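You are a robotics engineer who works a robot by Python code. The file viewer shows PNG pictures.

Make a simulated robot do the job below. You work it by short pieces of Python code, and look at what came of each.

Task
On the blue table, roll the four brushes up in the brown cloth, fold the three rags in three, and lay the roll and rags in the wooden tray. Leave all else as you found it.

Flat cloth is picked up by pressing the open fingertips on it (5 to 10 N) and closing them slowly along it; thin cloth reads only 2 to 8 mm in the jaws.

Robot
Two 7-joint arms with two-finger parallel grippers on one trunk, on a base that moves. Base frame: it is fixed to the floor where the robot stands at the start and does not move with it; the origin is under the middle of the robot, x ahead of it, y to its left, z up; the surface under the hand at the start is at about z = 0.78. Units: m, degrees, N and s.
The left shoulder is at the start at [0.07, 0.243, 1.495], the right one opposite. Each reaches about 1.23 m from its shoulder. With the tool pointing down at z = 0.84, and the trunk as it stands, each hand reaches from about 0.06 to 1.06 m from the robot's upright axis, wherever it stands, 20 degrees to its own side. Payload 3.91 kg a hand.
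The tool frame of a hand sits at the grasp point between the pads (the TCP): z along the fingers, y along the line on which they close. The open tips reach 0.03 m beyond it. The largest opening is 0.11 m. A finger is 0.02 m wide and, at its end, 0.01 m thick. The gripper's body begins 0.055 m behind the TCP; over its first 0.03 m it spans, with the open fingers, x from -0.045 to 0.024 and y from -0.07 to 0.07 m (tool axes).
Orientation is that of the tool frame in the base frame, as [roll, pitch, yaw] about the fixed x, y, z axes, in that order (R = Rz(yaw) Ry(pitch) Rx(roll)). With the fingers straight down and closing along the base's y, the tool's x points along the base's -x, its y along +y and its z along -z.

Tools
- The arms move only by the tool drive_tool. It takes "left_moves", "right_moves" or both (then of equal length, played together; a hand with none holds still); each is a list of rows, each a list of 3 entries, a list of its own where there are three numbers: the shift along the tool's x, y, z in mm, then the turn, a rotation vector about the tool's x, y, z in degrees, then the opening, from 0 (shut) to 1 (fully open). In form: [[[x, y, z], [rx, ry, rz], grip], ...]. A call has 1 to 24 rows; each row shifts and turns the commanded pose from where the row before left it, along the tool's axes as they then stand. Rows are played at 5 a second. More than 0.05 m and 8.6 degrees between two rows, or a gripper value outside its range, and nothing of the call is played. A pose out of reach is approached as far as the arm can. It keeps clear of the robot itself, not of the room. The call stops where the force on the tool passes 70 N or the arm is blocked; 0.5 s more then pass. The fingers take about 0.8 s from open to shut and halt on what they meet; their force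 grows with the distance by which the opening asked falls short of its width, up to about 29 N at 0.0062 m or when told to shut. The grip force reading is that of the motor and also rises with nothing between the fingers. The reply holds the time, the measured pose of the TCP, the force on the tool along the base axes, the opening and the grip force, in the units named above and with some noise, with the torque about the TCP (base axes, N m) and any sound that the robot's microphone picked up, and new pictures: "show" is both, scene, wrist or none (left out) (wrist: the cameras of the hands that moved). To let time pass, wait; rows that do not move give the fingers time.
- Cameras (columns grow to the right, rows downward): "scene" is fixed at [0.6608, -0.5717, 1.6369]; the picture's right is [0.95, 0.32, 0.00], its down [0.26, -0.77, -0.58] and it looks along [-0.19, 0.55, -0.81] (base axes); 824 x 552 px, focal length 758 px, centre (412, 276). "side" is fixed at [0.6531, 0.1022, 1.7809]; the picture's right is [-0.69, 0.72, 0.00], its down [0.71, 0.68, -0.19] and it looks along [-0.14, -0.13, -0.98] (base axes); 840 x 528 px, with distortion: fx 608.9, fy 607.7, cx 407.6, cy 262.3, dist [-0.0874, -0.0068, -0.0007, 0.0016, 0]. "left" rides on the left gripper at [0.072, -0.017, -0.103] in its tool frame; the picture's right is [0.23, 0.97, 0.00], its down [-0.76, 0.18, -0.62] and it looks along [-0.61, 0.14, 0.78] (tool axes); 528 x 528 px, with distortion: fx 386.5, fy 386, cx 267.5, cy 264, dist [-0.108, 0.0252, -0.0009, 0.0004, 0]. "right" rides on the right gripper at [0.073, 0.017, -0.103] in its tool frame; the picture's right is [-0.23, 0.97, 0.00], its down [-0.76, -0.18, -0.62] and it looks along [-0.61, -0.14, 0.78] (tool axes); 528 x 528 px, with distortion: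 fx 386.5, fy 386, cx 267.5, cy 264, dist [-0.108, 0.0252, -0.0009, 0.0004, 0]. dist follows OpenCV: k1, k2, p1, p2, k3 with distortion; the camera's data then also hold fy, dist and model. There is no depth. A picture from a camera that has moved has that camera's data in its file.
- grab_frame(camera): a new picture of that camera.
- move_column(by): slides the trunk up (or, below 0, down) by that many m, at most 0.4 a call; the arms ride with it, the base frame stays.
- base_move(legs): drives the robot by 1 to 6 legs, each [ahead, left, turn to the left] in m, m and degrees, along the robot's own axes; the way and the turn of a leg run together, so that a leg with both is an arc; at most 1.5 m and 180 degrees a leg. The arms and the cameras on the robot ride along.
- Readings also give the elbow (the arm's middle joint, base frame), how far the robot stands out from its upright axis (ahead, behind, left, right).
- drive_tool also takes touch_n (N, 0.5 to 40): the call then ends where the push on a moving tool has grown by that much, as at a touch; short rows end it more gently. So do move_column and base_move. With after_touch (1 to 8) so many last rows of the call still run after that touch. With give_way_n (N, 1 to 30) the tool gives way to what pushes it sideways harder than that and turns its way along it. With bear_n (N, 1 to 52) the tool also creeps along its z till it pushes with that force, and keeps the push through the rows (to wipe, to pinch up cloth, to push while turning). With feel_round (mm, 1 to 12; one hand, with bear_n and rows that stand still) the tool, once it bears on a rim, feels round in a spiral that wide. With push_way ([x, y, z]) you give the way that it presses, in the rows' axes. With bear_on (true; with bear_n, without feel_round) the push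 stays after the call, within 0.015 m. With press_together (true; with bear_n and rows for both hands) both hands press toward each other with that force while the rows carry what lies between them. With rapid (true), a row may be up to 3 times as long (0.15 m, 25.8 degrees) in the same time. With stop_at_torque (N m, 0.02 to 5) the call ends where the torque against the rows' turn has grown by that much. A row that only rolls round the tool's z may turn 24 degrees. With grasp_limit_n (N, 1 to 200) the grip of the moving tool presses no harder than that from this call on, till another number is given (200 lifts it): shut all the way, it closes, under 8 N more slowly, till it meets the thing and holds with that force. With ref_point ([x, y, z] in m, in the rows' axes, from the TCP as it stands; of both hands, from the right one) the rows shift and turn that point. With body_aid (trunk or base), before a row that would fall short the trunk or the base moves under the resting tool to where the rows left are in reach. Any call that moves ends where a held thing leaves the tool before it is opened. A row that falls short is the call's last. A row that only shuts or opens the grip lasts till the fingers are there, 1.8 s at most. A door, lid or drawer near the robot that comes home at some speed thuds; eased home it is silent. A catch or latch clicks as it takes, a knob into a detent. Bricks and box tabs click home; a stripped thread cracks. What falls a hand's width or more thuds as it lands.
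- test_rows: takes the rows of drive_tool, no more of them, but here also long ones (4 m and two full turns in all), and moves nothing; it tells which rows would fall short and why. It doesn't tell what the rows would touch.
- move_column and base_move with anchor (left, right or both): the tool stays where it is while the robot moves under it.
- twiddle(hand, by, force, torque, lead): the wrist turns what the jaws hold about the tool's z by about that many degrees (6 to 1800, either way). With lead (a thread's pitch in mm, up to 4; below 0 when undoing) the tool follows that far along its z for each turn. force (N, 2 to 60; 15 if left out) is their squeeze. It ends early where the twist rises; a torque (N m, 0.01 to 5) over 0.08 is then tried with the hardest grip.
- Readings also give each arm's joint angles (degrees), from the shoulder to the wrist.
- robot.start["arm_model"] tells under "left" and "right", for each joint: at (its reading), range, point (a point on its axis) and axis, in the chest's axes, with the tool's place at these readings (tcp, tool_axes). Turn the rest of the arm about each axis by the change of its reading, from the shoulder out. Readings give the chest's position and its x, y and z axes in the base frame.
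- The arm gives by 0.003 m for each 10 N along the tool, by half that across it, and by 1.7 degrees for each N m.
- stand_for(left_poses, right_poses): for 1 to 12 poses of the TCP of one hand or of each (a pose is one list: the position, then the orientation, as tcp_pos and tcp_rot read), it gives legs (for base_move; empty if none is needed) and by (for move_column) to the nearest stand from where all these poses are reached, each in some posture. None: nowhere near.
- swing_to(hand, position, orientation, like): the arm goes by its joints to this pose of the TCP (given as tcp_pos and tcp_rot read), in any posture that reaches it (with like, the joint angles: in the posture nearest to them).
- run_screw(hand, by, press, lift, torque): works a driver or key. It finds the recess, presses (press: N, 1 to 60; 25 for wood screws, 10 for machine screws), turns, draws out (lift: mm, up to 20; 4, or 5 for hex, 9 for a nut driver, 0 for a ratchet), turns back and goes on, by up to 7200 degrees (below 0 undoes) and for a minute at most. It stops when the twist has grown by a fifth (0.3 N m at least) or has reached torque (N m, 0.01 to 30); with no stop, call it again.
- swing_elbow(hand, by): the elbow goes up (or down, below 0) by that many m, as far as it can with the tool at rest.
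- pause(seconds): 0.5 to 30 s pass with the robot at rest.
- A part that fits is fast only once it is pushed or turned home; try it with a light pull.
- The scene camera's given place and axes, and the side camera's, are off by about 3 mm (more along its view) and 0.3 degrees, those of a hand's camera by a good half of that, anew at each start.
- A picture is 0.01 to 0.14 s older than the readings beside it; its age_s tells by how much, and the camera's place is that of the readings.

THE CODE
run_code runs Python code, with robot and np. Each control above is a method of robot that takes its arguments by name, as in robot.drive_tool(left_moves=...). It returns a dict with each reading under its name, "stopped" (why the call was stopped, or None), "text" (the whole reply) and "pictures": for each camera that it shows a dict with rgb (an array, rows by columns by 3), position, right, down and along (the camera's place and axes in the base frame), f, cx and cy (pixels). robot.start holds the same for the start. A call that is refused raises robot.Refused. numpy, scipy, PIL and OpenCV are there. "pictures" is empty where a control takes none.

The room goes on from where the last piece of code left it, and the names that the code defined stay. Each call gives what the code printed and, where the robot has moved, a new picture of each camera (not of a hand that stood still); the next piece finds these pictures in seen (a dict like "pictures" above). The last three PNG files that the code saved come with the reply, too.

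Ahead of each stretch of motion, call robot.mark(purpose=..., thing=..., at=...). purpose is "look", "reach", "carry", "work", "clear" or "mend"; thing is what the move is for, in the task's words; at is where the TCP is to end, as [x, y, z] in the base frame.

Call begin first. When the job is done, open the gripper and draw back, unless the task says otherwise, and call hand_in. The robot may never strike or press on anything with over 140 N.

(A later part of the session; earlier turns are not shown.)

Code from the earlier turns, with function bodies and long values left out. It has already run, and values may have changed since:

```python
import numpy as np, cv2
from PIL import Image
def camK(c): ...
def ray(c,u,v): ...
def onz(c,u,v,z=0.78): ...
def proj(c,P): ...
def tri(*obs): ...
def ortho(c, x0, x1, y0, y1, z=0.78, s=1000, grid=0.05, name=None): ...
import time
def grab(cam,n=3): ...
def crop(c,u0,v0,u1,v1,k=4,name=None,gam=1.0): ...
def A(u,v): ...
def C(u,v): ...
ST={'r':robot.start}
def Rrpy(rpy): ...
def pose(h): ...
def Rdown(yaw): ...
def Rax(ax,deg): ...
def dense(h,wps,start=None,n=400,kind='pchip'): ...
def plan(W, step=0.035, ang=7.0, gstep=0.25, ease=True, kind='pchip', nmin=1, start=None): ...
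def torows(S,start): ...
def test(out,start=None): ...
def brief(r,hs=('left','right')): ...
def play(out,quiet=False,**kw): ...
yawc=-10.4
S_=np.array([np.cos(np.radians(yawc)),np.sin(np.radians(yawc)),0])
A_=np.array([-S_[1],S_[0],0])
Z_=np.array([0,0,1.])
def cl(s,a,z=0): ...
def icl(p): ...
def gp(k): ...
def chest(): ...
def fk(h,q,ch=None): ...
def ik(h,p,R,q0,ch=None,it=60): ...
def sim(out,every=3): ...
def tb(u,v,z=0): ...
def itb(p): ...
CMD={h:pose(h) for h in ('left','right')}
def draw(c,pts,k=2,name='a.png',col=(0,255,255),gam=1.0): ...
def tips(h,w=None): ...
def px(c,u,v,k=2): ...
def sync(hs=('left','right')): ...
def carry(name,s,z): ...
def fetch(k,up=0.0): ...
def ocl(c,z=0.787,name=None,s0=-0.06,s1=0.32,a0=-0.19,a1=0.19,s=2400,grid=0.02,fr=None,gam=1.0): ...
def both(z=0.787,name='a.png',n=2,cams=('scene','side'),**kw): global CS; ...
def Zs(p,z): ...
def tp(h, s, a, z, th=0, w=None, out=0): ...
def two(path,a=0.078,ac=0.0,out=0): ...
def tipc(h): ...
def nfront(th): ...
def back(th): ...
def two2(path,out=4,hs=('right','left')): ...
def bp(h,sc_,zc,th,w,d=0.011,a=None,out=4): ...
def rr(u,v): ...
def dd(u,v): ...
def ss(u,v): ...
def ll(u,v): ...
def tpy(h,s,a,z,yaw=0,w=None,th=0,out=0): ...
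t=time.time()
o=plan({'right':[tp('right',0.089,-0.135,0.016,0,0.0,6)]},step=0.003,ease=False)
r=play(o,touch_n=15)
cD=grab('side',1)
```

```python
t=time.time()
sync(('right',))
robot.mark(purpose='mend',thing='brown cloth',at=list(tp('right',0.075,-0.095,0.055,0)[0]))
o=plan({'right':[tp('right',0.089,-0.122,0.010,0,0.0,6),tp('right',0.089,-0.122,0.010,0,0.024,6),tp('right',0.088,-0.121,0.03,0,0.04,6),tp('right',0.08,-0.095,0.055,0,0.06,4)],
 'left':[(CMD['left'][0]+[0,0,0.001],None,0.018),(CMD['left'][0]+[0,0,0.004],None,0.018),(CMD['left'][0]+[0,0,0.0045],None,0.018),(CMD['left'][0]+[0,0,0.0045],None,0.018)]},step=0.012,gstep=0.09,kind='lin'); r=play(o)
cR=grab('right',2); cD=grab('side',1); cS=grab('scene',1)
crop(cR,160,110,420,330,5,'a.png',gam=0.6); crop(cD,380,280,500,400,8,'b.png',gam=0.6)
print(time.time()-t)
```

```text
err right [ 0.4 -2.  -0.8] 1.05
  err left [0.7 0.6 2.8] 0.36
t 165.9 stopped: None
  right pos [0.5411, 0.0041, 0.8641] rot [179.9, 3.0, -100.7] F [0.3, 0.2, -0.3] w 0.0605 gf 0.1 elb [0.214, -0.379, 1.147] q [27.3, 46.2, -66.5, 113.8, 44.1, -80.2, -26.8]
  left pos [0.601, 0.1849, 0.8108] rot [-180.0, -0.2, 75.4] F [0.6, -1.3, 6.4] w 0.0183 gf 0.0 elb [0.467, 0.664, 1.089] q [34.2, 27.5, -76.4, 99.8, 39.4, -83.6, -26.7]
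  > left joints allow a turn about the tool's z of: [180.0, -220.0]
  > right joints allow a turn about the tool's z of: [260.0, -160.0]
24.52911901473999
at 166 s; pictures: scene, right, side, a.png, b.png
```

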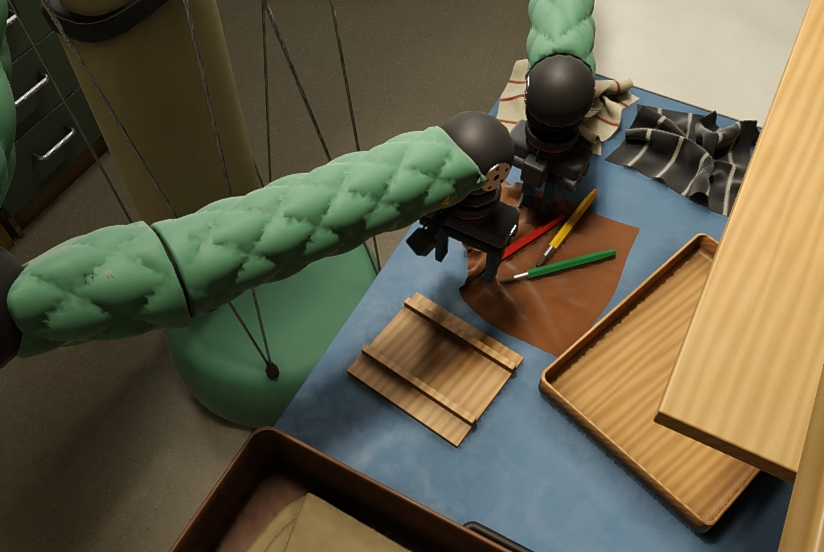

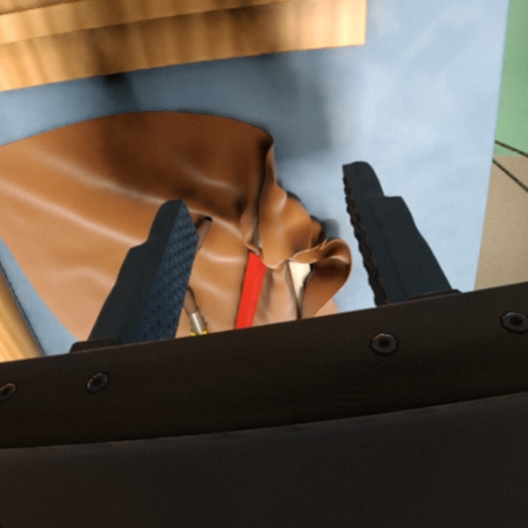

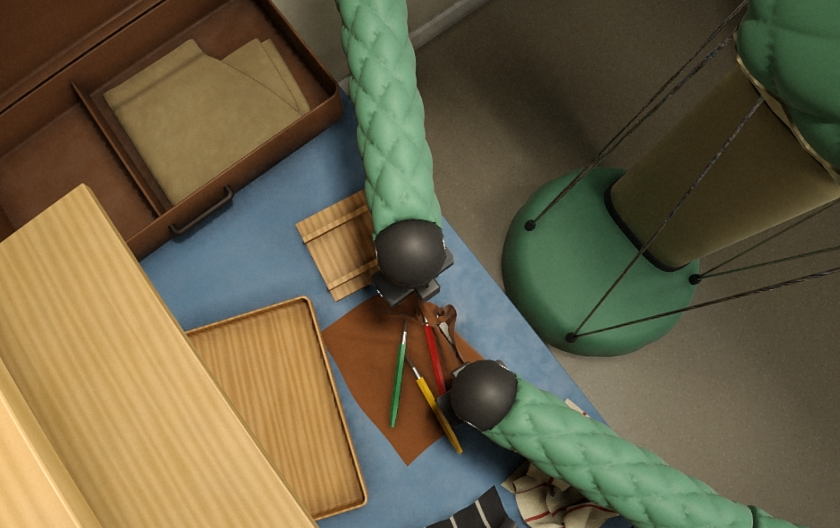

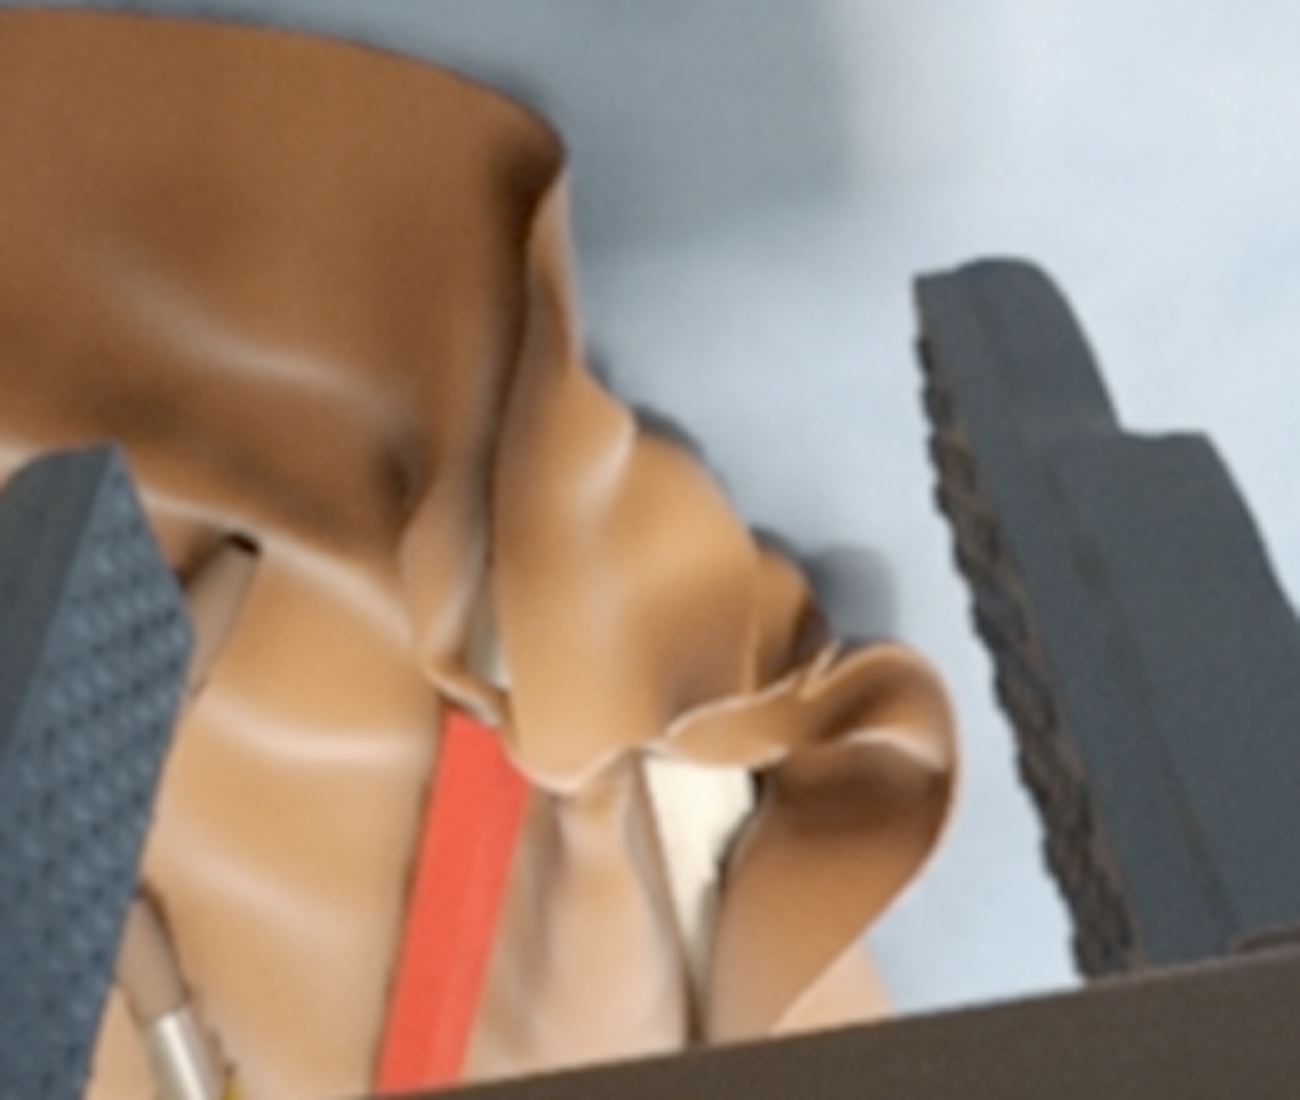

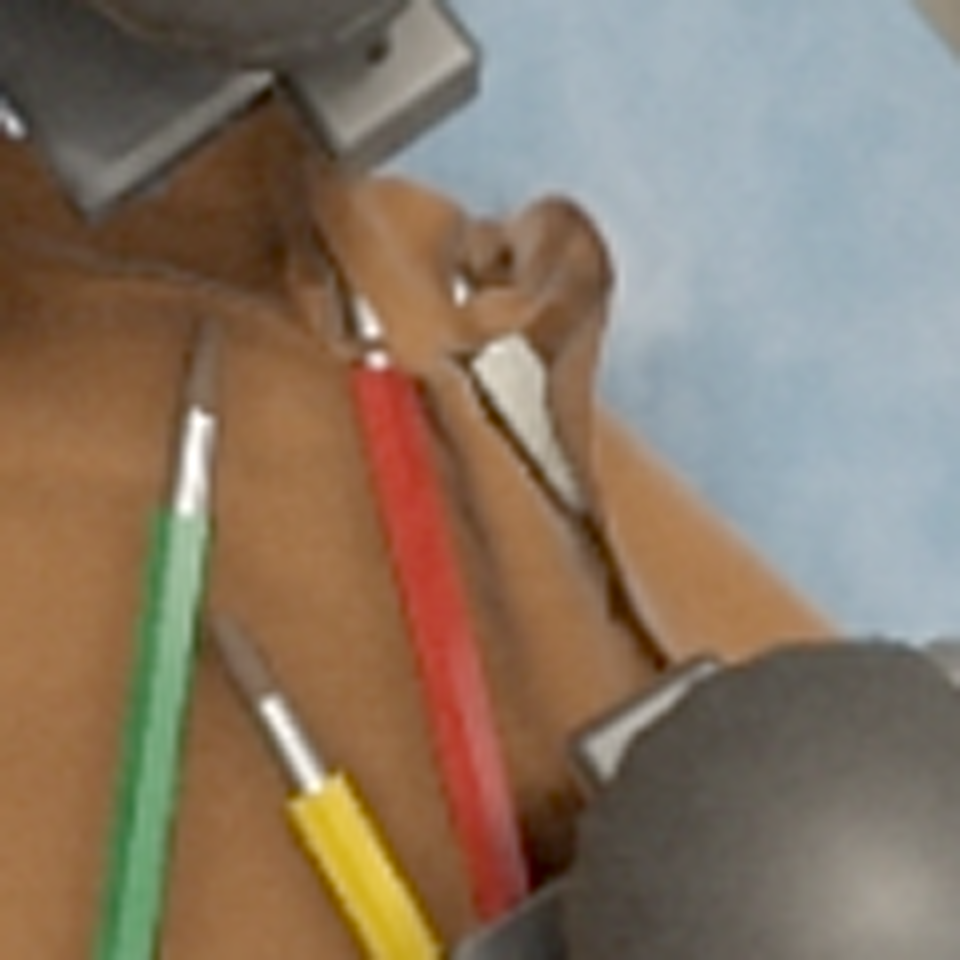

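```python
cL=grab('left',1)
def rr(u,v): return (cR,160+(u+.5)/5-.5,110+(v+.5)/5-.5)
def dd(u,v): return (cD,380+(u+.5)/8-.5,280+(v+.5)/8-.5)
for n,*a in [('red sh',rr(487,735),dd(380,368)),('white sh',rr(697,765),dd(500,348)),('loop',rr(895,648),dd(560,198)),('loop2',rr(955,760),dd(608,275)),('green tip',rr(243,545),dd(208,322))]:
    X,e=tri(*a); print(n,icl(X),e)
Image.fromarray(np.hstack([ocl(c,0.79,s0=0.0,s1=0.2,a0=-0.13,a1=0.13,s=3200,grid=0.01,gam=0.6) for c in (cD,cL)])).save('a.png')
Image.fromarray(np.hstack([ocl(c,0.80,s0=0.0,s1=0.2,a0=-0.13,a1=0.13,s=3200,grid=0.01,gam=0.6) for c in (cR,cS)])).save('b.png')
```

```text
red sh [ 0.0986 -0.0351  0.012 ] [0.0024, 0.0024]
white sh [ 0.0761 -0.0236  0.0107] [0.002, 0.002]
loop [ 0.0501 -0.0406  0.0169] [0.0034, 0.0034]
loop2 [ 0.0482 -0.0222  0.0158] [0.0002, 0.0002]
green tip [ 0.1201 -0.0637  0.0059] [0.0016, 0.0016]
at 166 s; pictures: a.png, b.png
```

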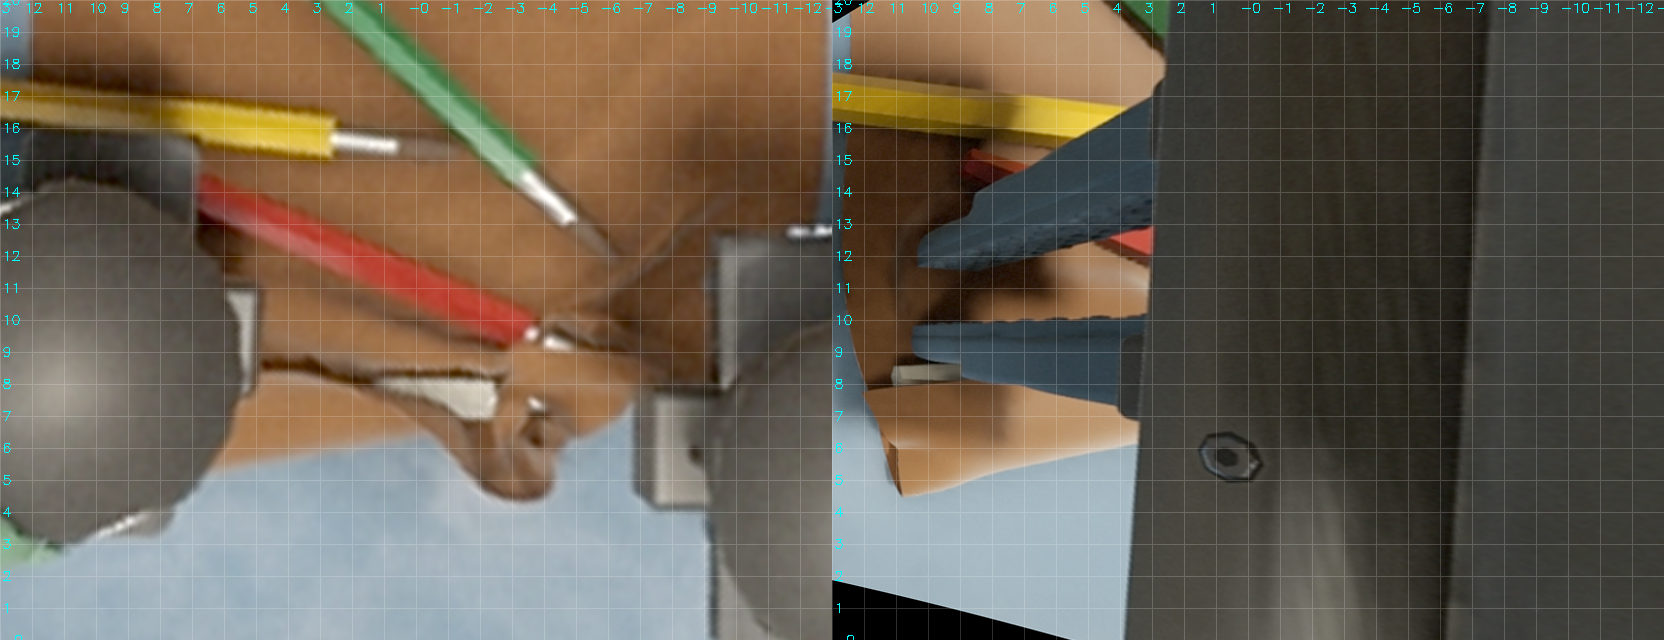

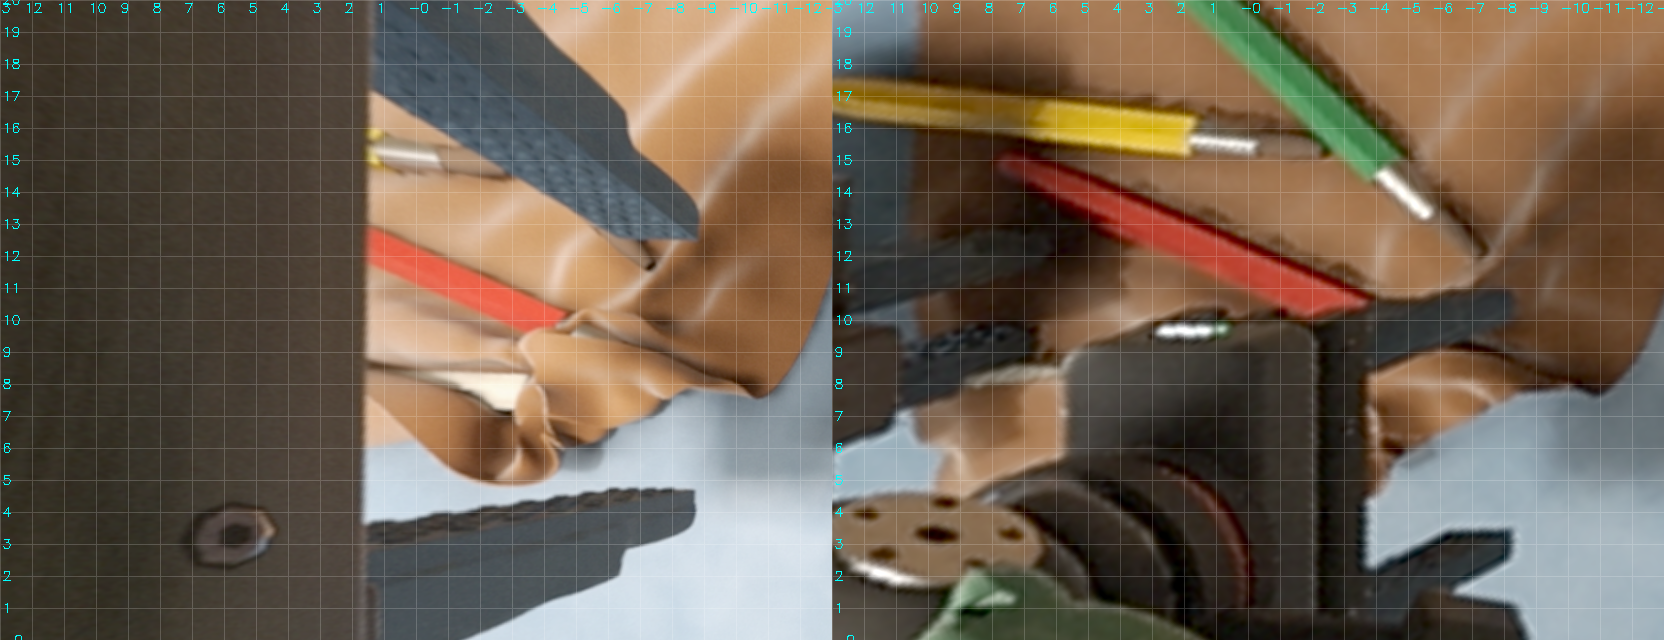

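```python
t=time.time()
def tq(s,a,z,th=0,w=None,yaw=0,roll=0):
    # fingers close along a (camera toward the robot)
    R=Rax(Z_,yaw)*Rax(A_,th)*Rax(S_,roll)*Rdown(180+yawc)
    return (cl(s,a,z)-R.apply([0,0,0.03]),R,w)
CMD['left']=(pose('left')[0]-[0,0,0.002],pose('left')[1]); sync(('right',))
o=plan({'left':[tpy('left',0.1065,0.089,0.02,-6,0.02),tpy('left',0.116,0.045,0.036,-16,0.022,out=6),tpy('left',0.1155,0.006,0.022,-22.5,0.022,out=10),tpy('left',0.1155,0.006,0.0052,-22.5,0.022,out=10)],
 'right':[tq(0.07,-0.098,0.058,-6,0.055,yaw=72),tq(0.04,-0.08,0.055,-22,0.045,yaw=35),tq(0.028,-0.035,0.036,-36,0.04,yaw=4),tq(0.036,-0.028,0.028,-38,0.04)]},step=0.02,ang=7.5)
print(len(o['left'])); test(o)
o2=plan({'right':[tq(0.053,-0.028,0.0085,-38,0.04)],'left':[tpy('left',0.1155,0.006,0.0052,-22.5,0.022,out=10)]},step=0.01,start={h:o[h][-1][:2] for h in o})
test({h:o[h]+o2[h] for h in o})
```

```text
15
every row is in reach
every row is in reach
at 166 s; pictures: scene, side
```

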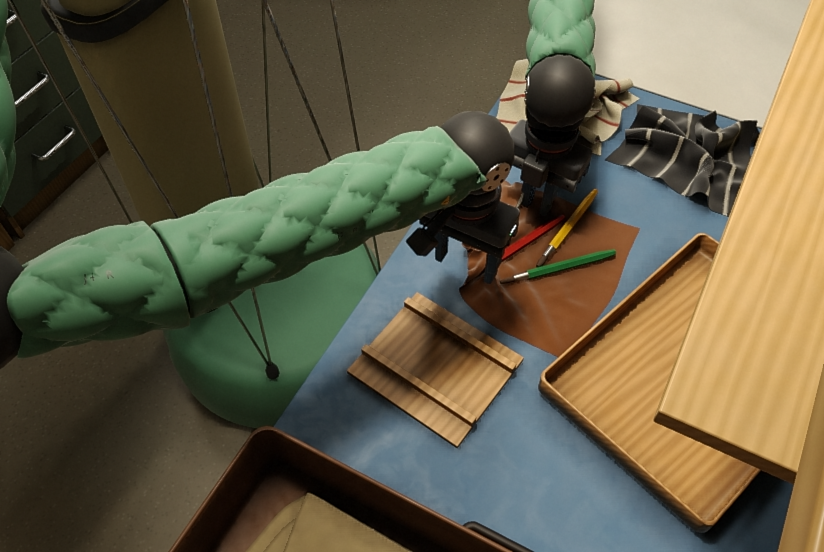

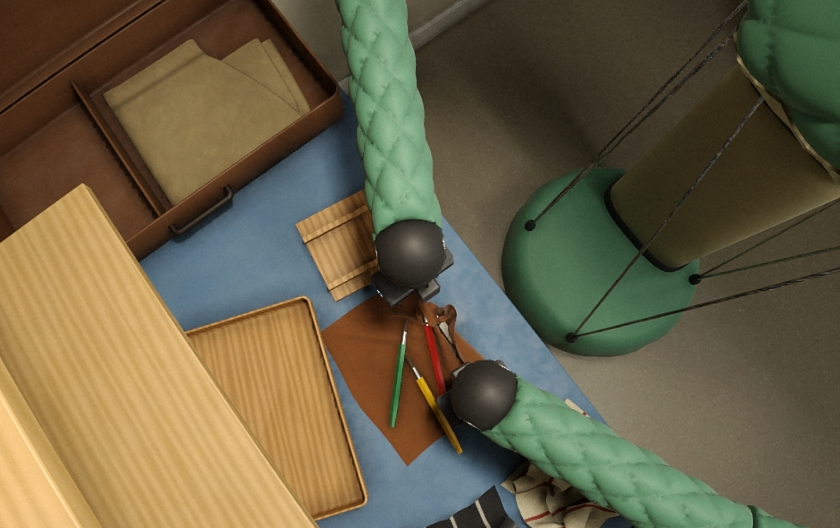

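```python
t=time.time()
robot.mark(purpose='mend',thing='red brush',at=list(tpy('left',0.1155,0.006,0.0052,-22.5,0.022,out=10)[0]))
o=plan({'left':[tpy('left',0.1065,0.089,0.02,-6,0.02),tpy('left',0.116,0.05,0.036,-16,0.022,out=6),tpy('left',0.1165,0.014,0.03,-22.5,0.022,out=10),tpy('left',0.1165,0.009,0.022,-22.5,0.022,out=10)],
 'right':[tq(0.07,-0.098,0.058,-6,0.055,yaw=72),tq(0.04,-0.08,0.055,-22,0.045,yaw=35),tq(0.028,-0.035,0.036,-36,0.04,yaw=4),tq(0.036,-0.028,0.028,-38,0.04)]},step=0.02,ang=7.5)
r=play(o)
cR=grab('right',1); cL=grab('left',1)
Image.fromarray(np.hstack([ocl(c,0.79,s0=0.0,s1=0.2,a0=-0.13,a1=0.13,s=3200,grid=0.01,gam=0.6) for c in (cL,cR)])).save('a.png')
crop(cR,140,60,420,330,4,'b.png',gam=0.6)
print(time.time()-t)
```

```text
err left [-0.6 -0.3 -0.9] 0.51
  err right [-1.   0.5 -0.1] 0.1
t 169.4 stopped: None
  left pos [0.5979, 0.1079, 0.8306] rot [-180.0, 9.5, 57.0] F [0.2, 0.4, 0.0] w 0.0216 gf 0.0 elb [0.491, 0.618, 1.091] q [37.2, 22.7, -77.2, 96.5, 47.7, -78.3, -44.9]
  right pos [0.4907, 0.0858, 0.8315] rot [-180.0, 38.1, 169.6] F [1.6, 0.0, 2.3] w 0.0404 gf 0.1 elb [-0.005, -0.222, 1.012] q [-8.4, 29.7, -45.3, 118.6, -18.2, -68.7, 58.8]
  > left joints allow a turn about the tool's z of: [140.0, -220.0]
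  > right joints allow a turn about the tool's z of: [100.0, -310.0]
11.514477968215942
at 169 s; pictures: scene, right, left, side, a.png, b.png
```

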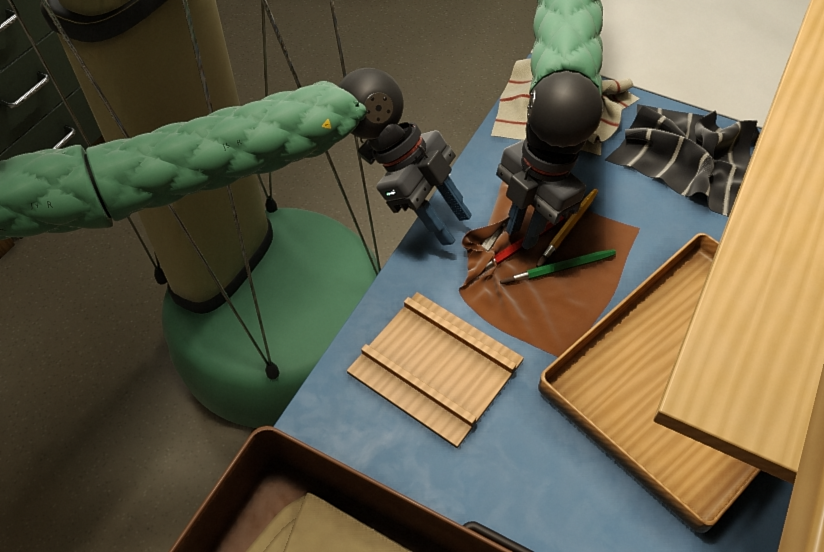

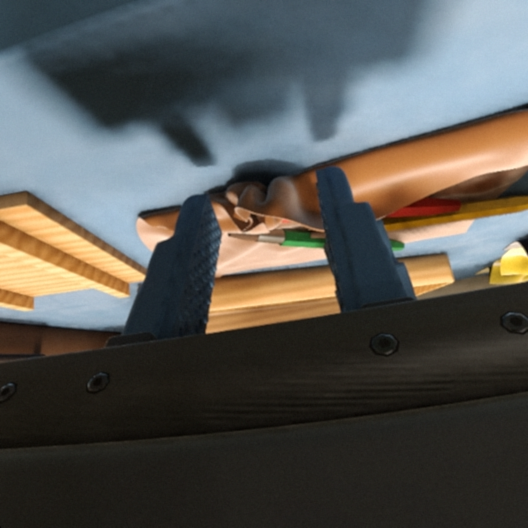

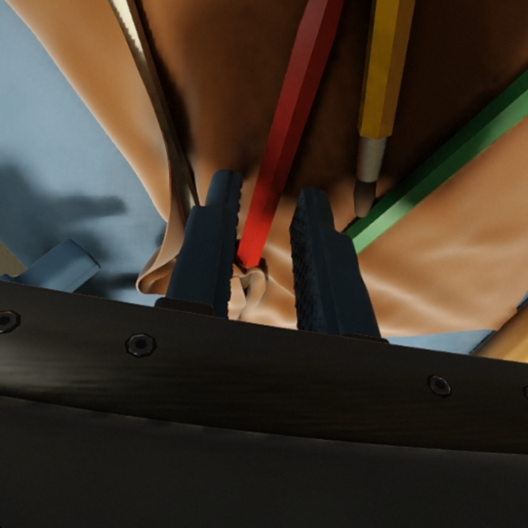

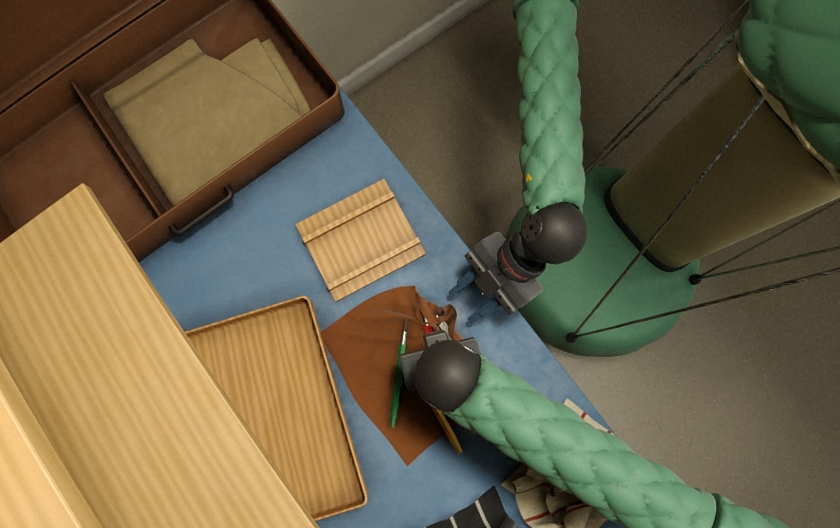

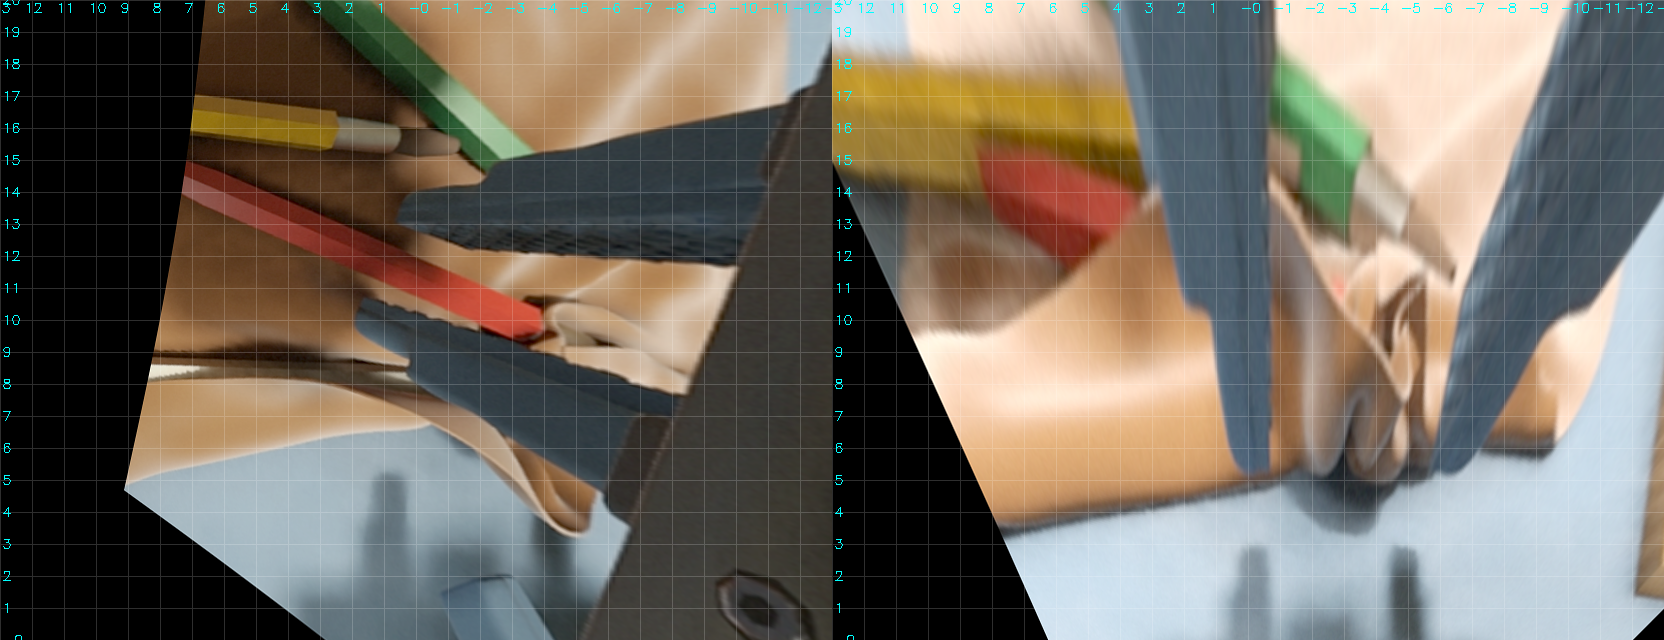

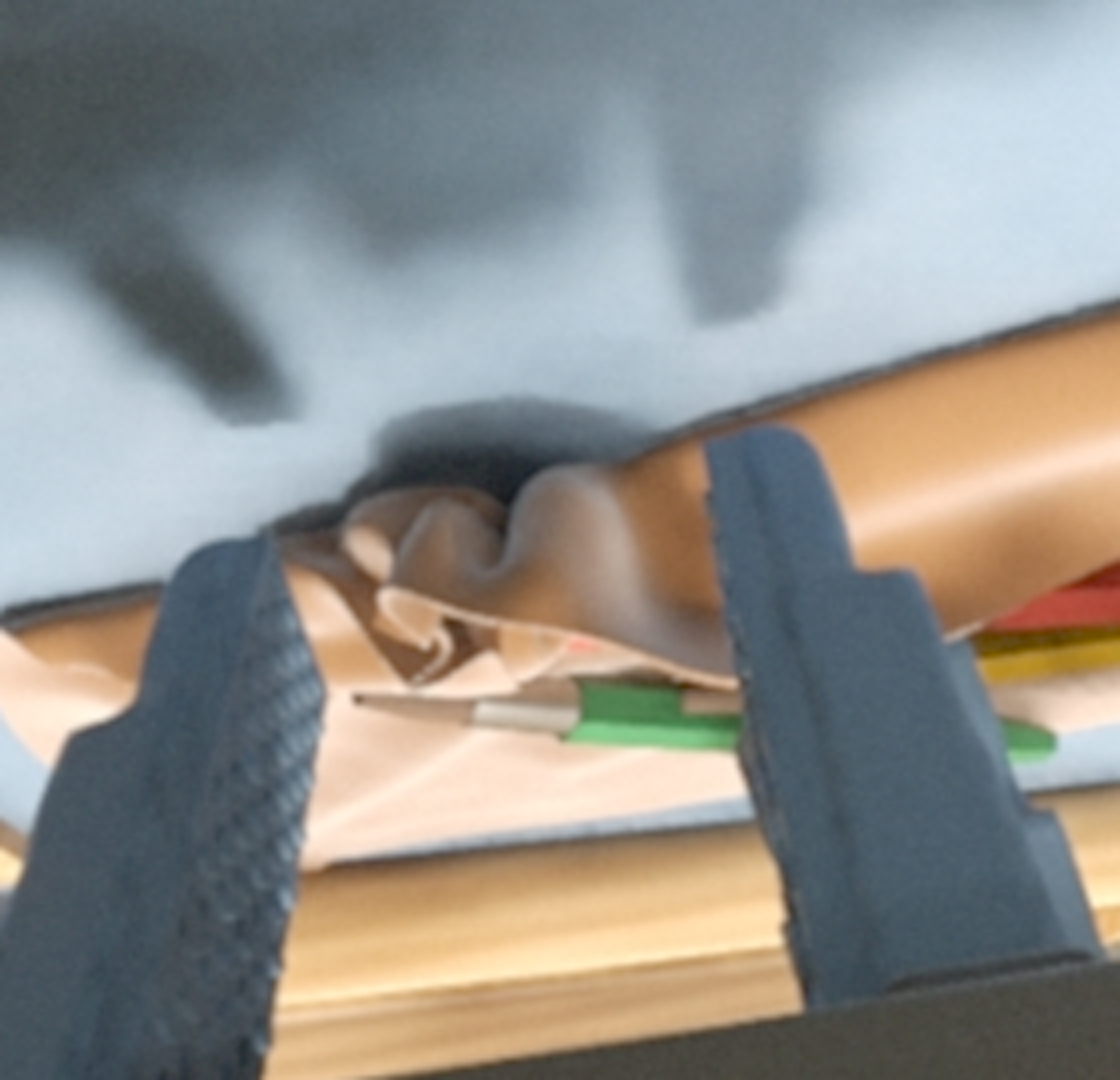

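```python
t=time.time()
sync()
o=plan({'right':[tq(0.054,-0.03,0.0088,-38,0.04)],'left':[tpy('left',0.1165,0.006,0.0052,-22.5,0.022,out=10)]},step=0.008); r=play(o,quiet=True)
o=plan({'right':[(None,None,0.0)],'left':[(None,None,0.0)]},ease=False,nmin=5)
for h in o: o[h]+=[o[h][-1]]*2
r=play(o,grasp_limit_n=24)
cR=grab('right',1); cS=grab('scene',1); crop(cS,420,190,560,330,7,'a.png',gam=0.6)
print(time.time()-t)
```

```text
err right [ 0.9 -0.1  0.1] 0.34
  err left [0.5 0.7 0.2] 0.41
t 179.0 stopped: None
  right pos [0.5099, 0.08, 0.8125] rot [179.8, 37.7, 169.5] F [1.5, 0.1, 2.4] w 0.0025 gf 29.2 elb [0.01, -0.221, 1.01] q [-6.6, 29.3, -45.3, 115.1, -16.8, -66.7, 58.9]
  left pos [0.5985, 0.1059, 0.8149] rot [179.9, 10.4, 57.1] F [0.3, -0.2, 0.8] w 0.0117 gf 29.3 elb [0.486, 0.614, 1.086] q [36.5, 22.3, -77.3, 94.6, 47.8, -76.5, -46.1]
  > left joints allow a turn about the tool's z of: [140.0, -220.0]
  > right joints allow a turn about the tool's z of: [100.0, -310.0]
62.6783721446991
at 180 s; pictures: scene, right, left, side, a.png
```

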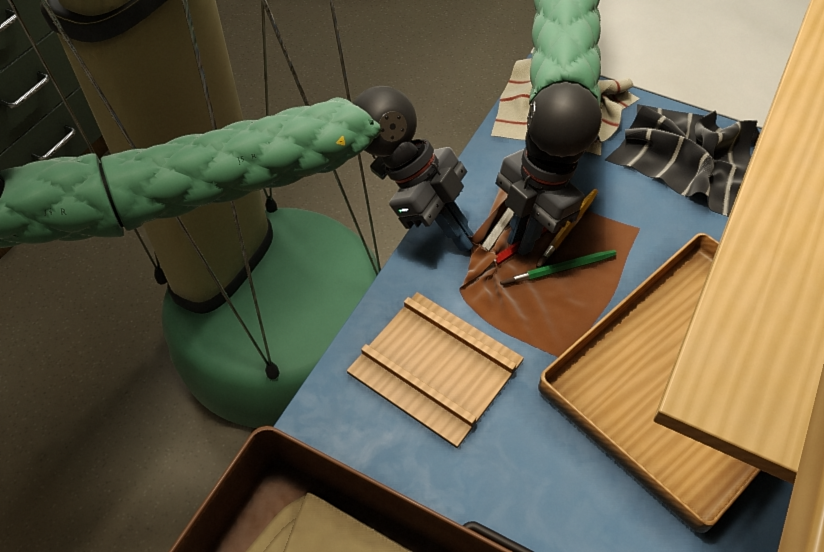

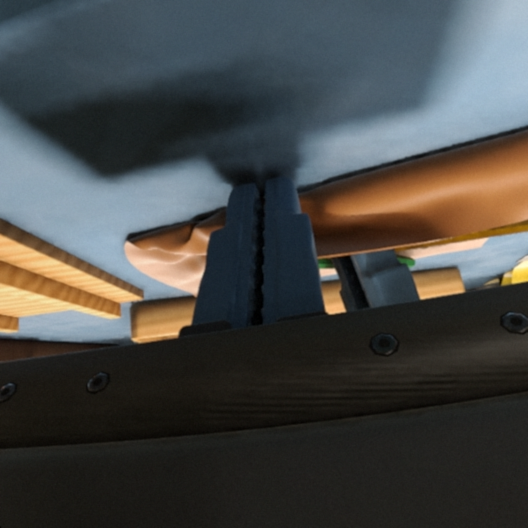

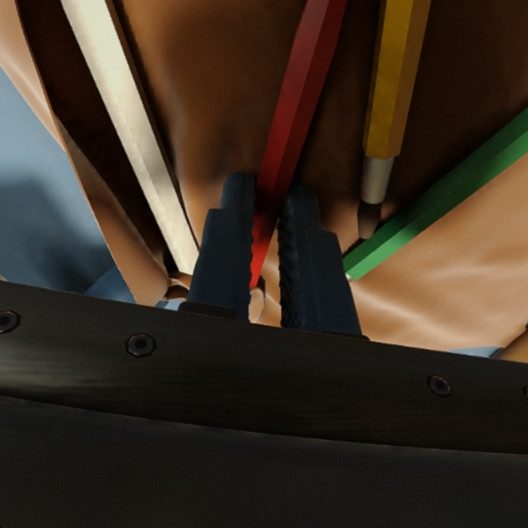

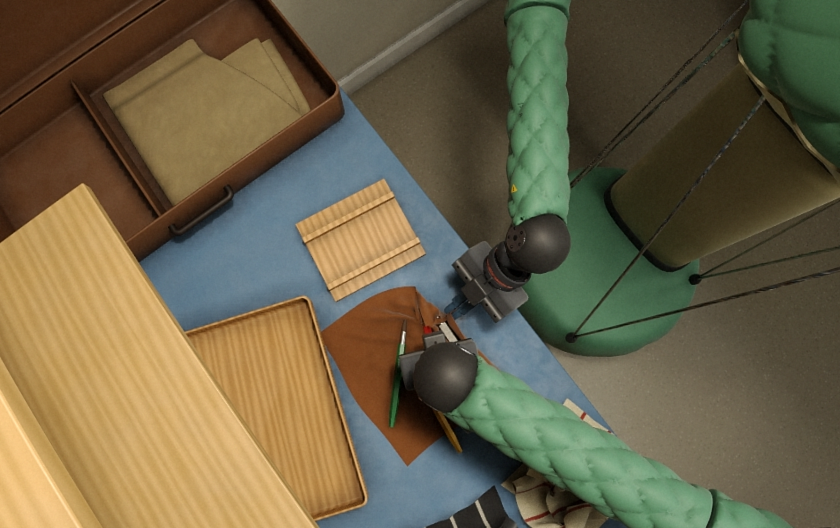

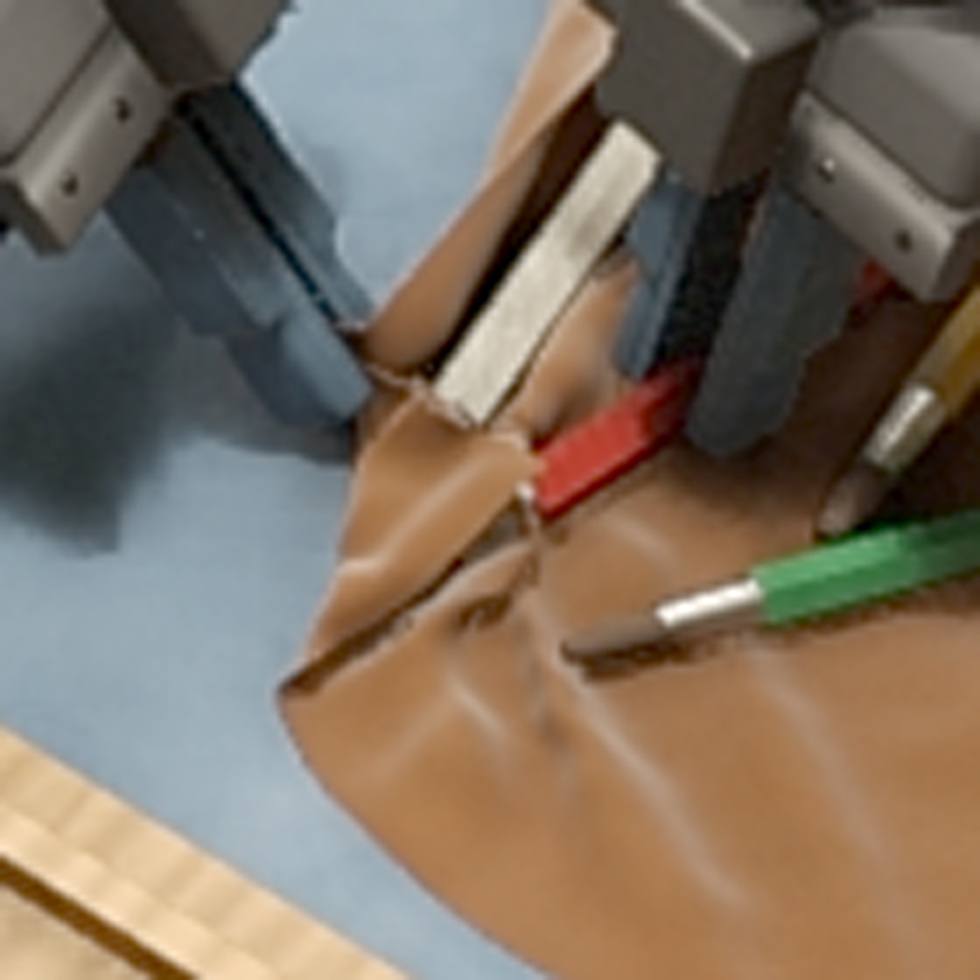

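```python
t=time.time()
sync(('right',))
robot.mark(purpose='mend',thing='brown cloth',at=list(tq(0.025,-0.04,0.04,-38)[0]))
o=plan({'right':[tq(0.025,-0.04,0.04,-38,0.0)]},step=0.003,ease=False); r=play(o,touch_n=11); brief(r,('left',)); print(tipc('right'))
cS=grab('scene',1); crop(cS,420,190,560,330,7,'a.png',gam=0.6)
print(time.time()-t)
```

```text
err right [-0.6 -0.6  0.9] 0.26
t 183.8 stopped: None
  right pos [0.4781, 0.0749, 0.8445] rot [-179.7, 37.9, 169.8] F [0.7, -0.1, -0.5] w 0.0025 gf 29.4 elb [-0.015, -0.234, 1.021] q [-9.6, 31.3, -44.7, 121.0, -17.8, -69.5, 58.6]
  > right joints allow a turn about the tool's z of: [100.0, -310.0]
t 183.8 stopped: None
  left pos [0.5984, 0.1058, 0.815] rot [179.9, 10.4, 57.1] F [0.0, -0.2, 0.5] w 0.0117 gf 29.4 elb [0.486, 0.614, 1.086] q [36.5, 22.3, -77.3, 94.6, 47.8, -76.4, -46.1]
  > right joints allow a turn about the tool's z of: [100.0, -310.0]
[ 0.0245 -0.0408  0.0408]
57.63482880592346
at 184 s; pictures: scene, right, side, a.png
```

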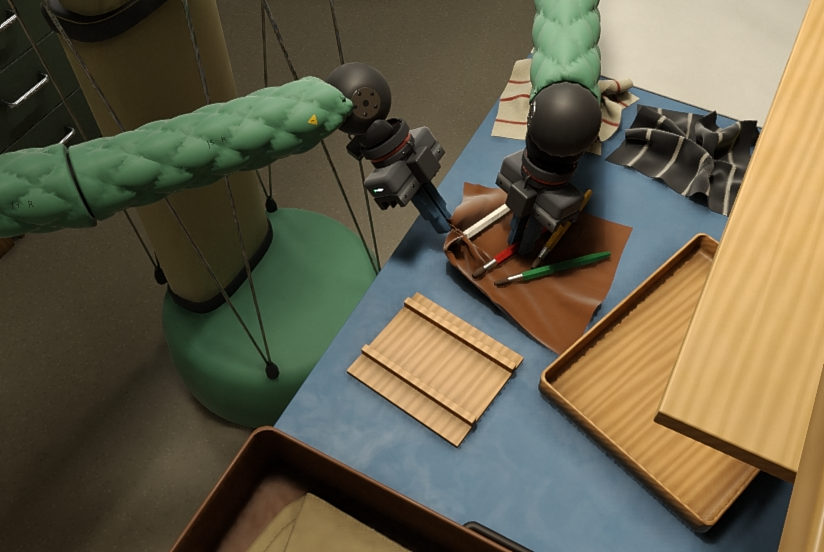

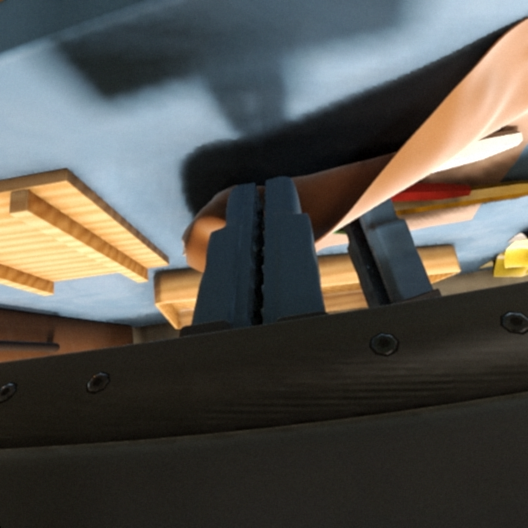

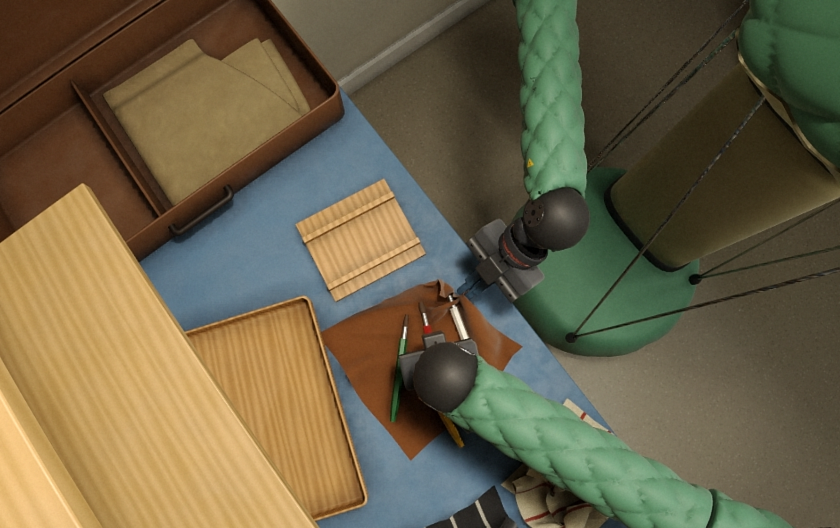

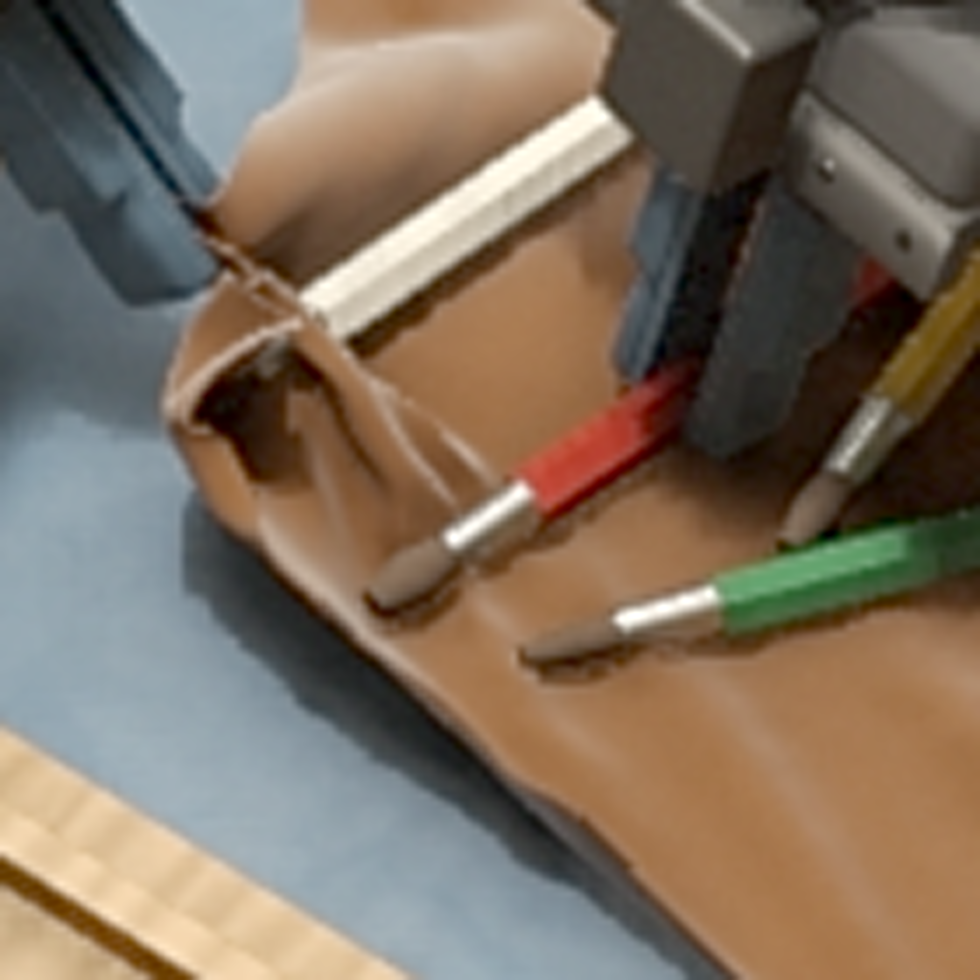

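```python
cD=grab('side',1); cL=grab('left',1)
Image.fromarray(np.hstack([ocl(c,0.788,s0=-0.03,s1=0.27,a0=-0.14,a1=0.18,s=2600,grid=0.01,gam=0.6) for c in (cD,cL)])).save('a.png')
def ss(u,v): return (cS,420+(u+.5)/7-.5,190+(v+.5)/7-.5)
crop(cD,400,260,500,360,8,'b.png',gam=0.6)
```

```text
at 184 s; pictures: a.png, b.png
```

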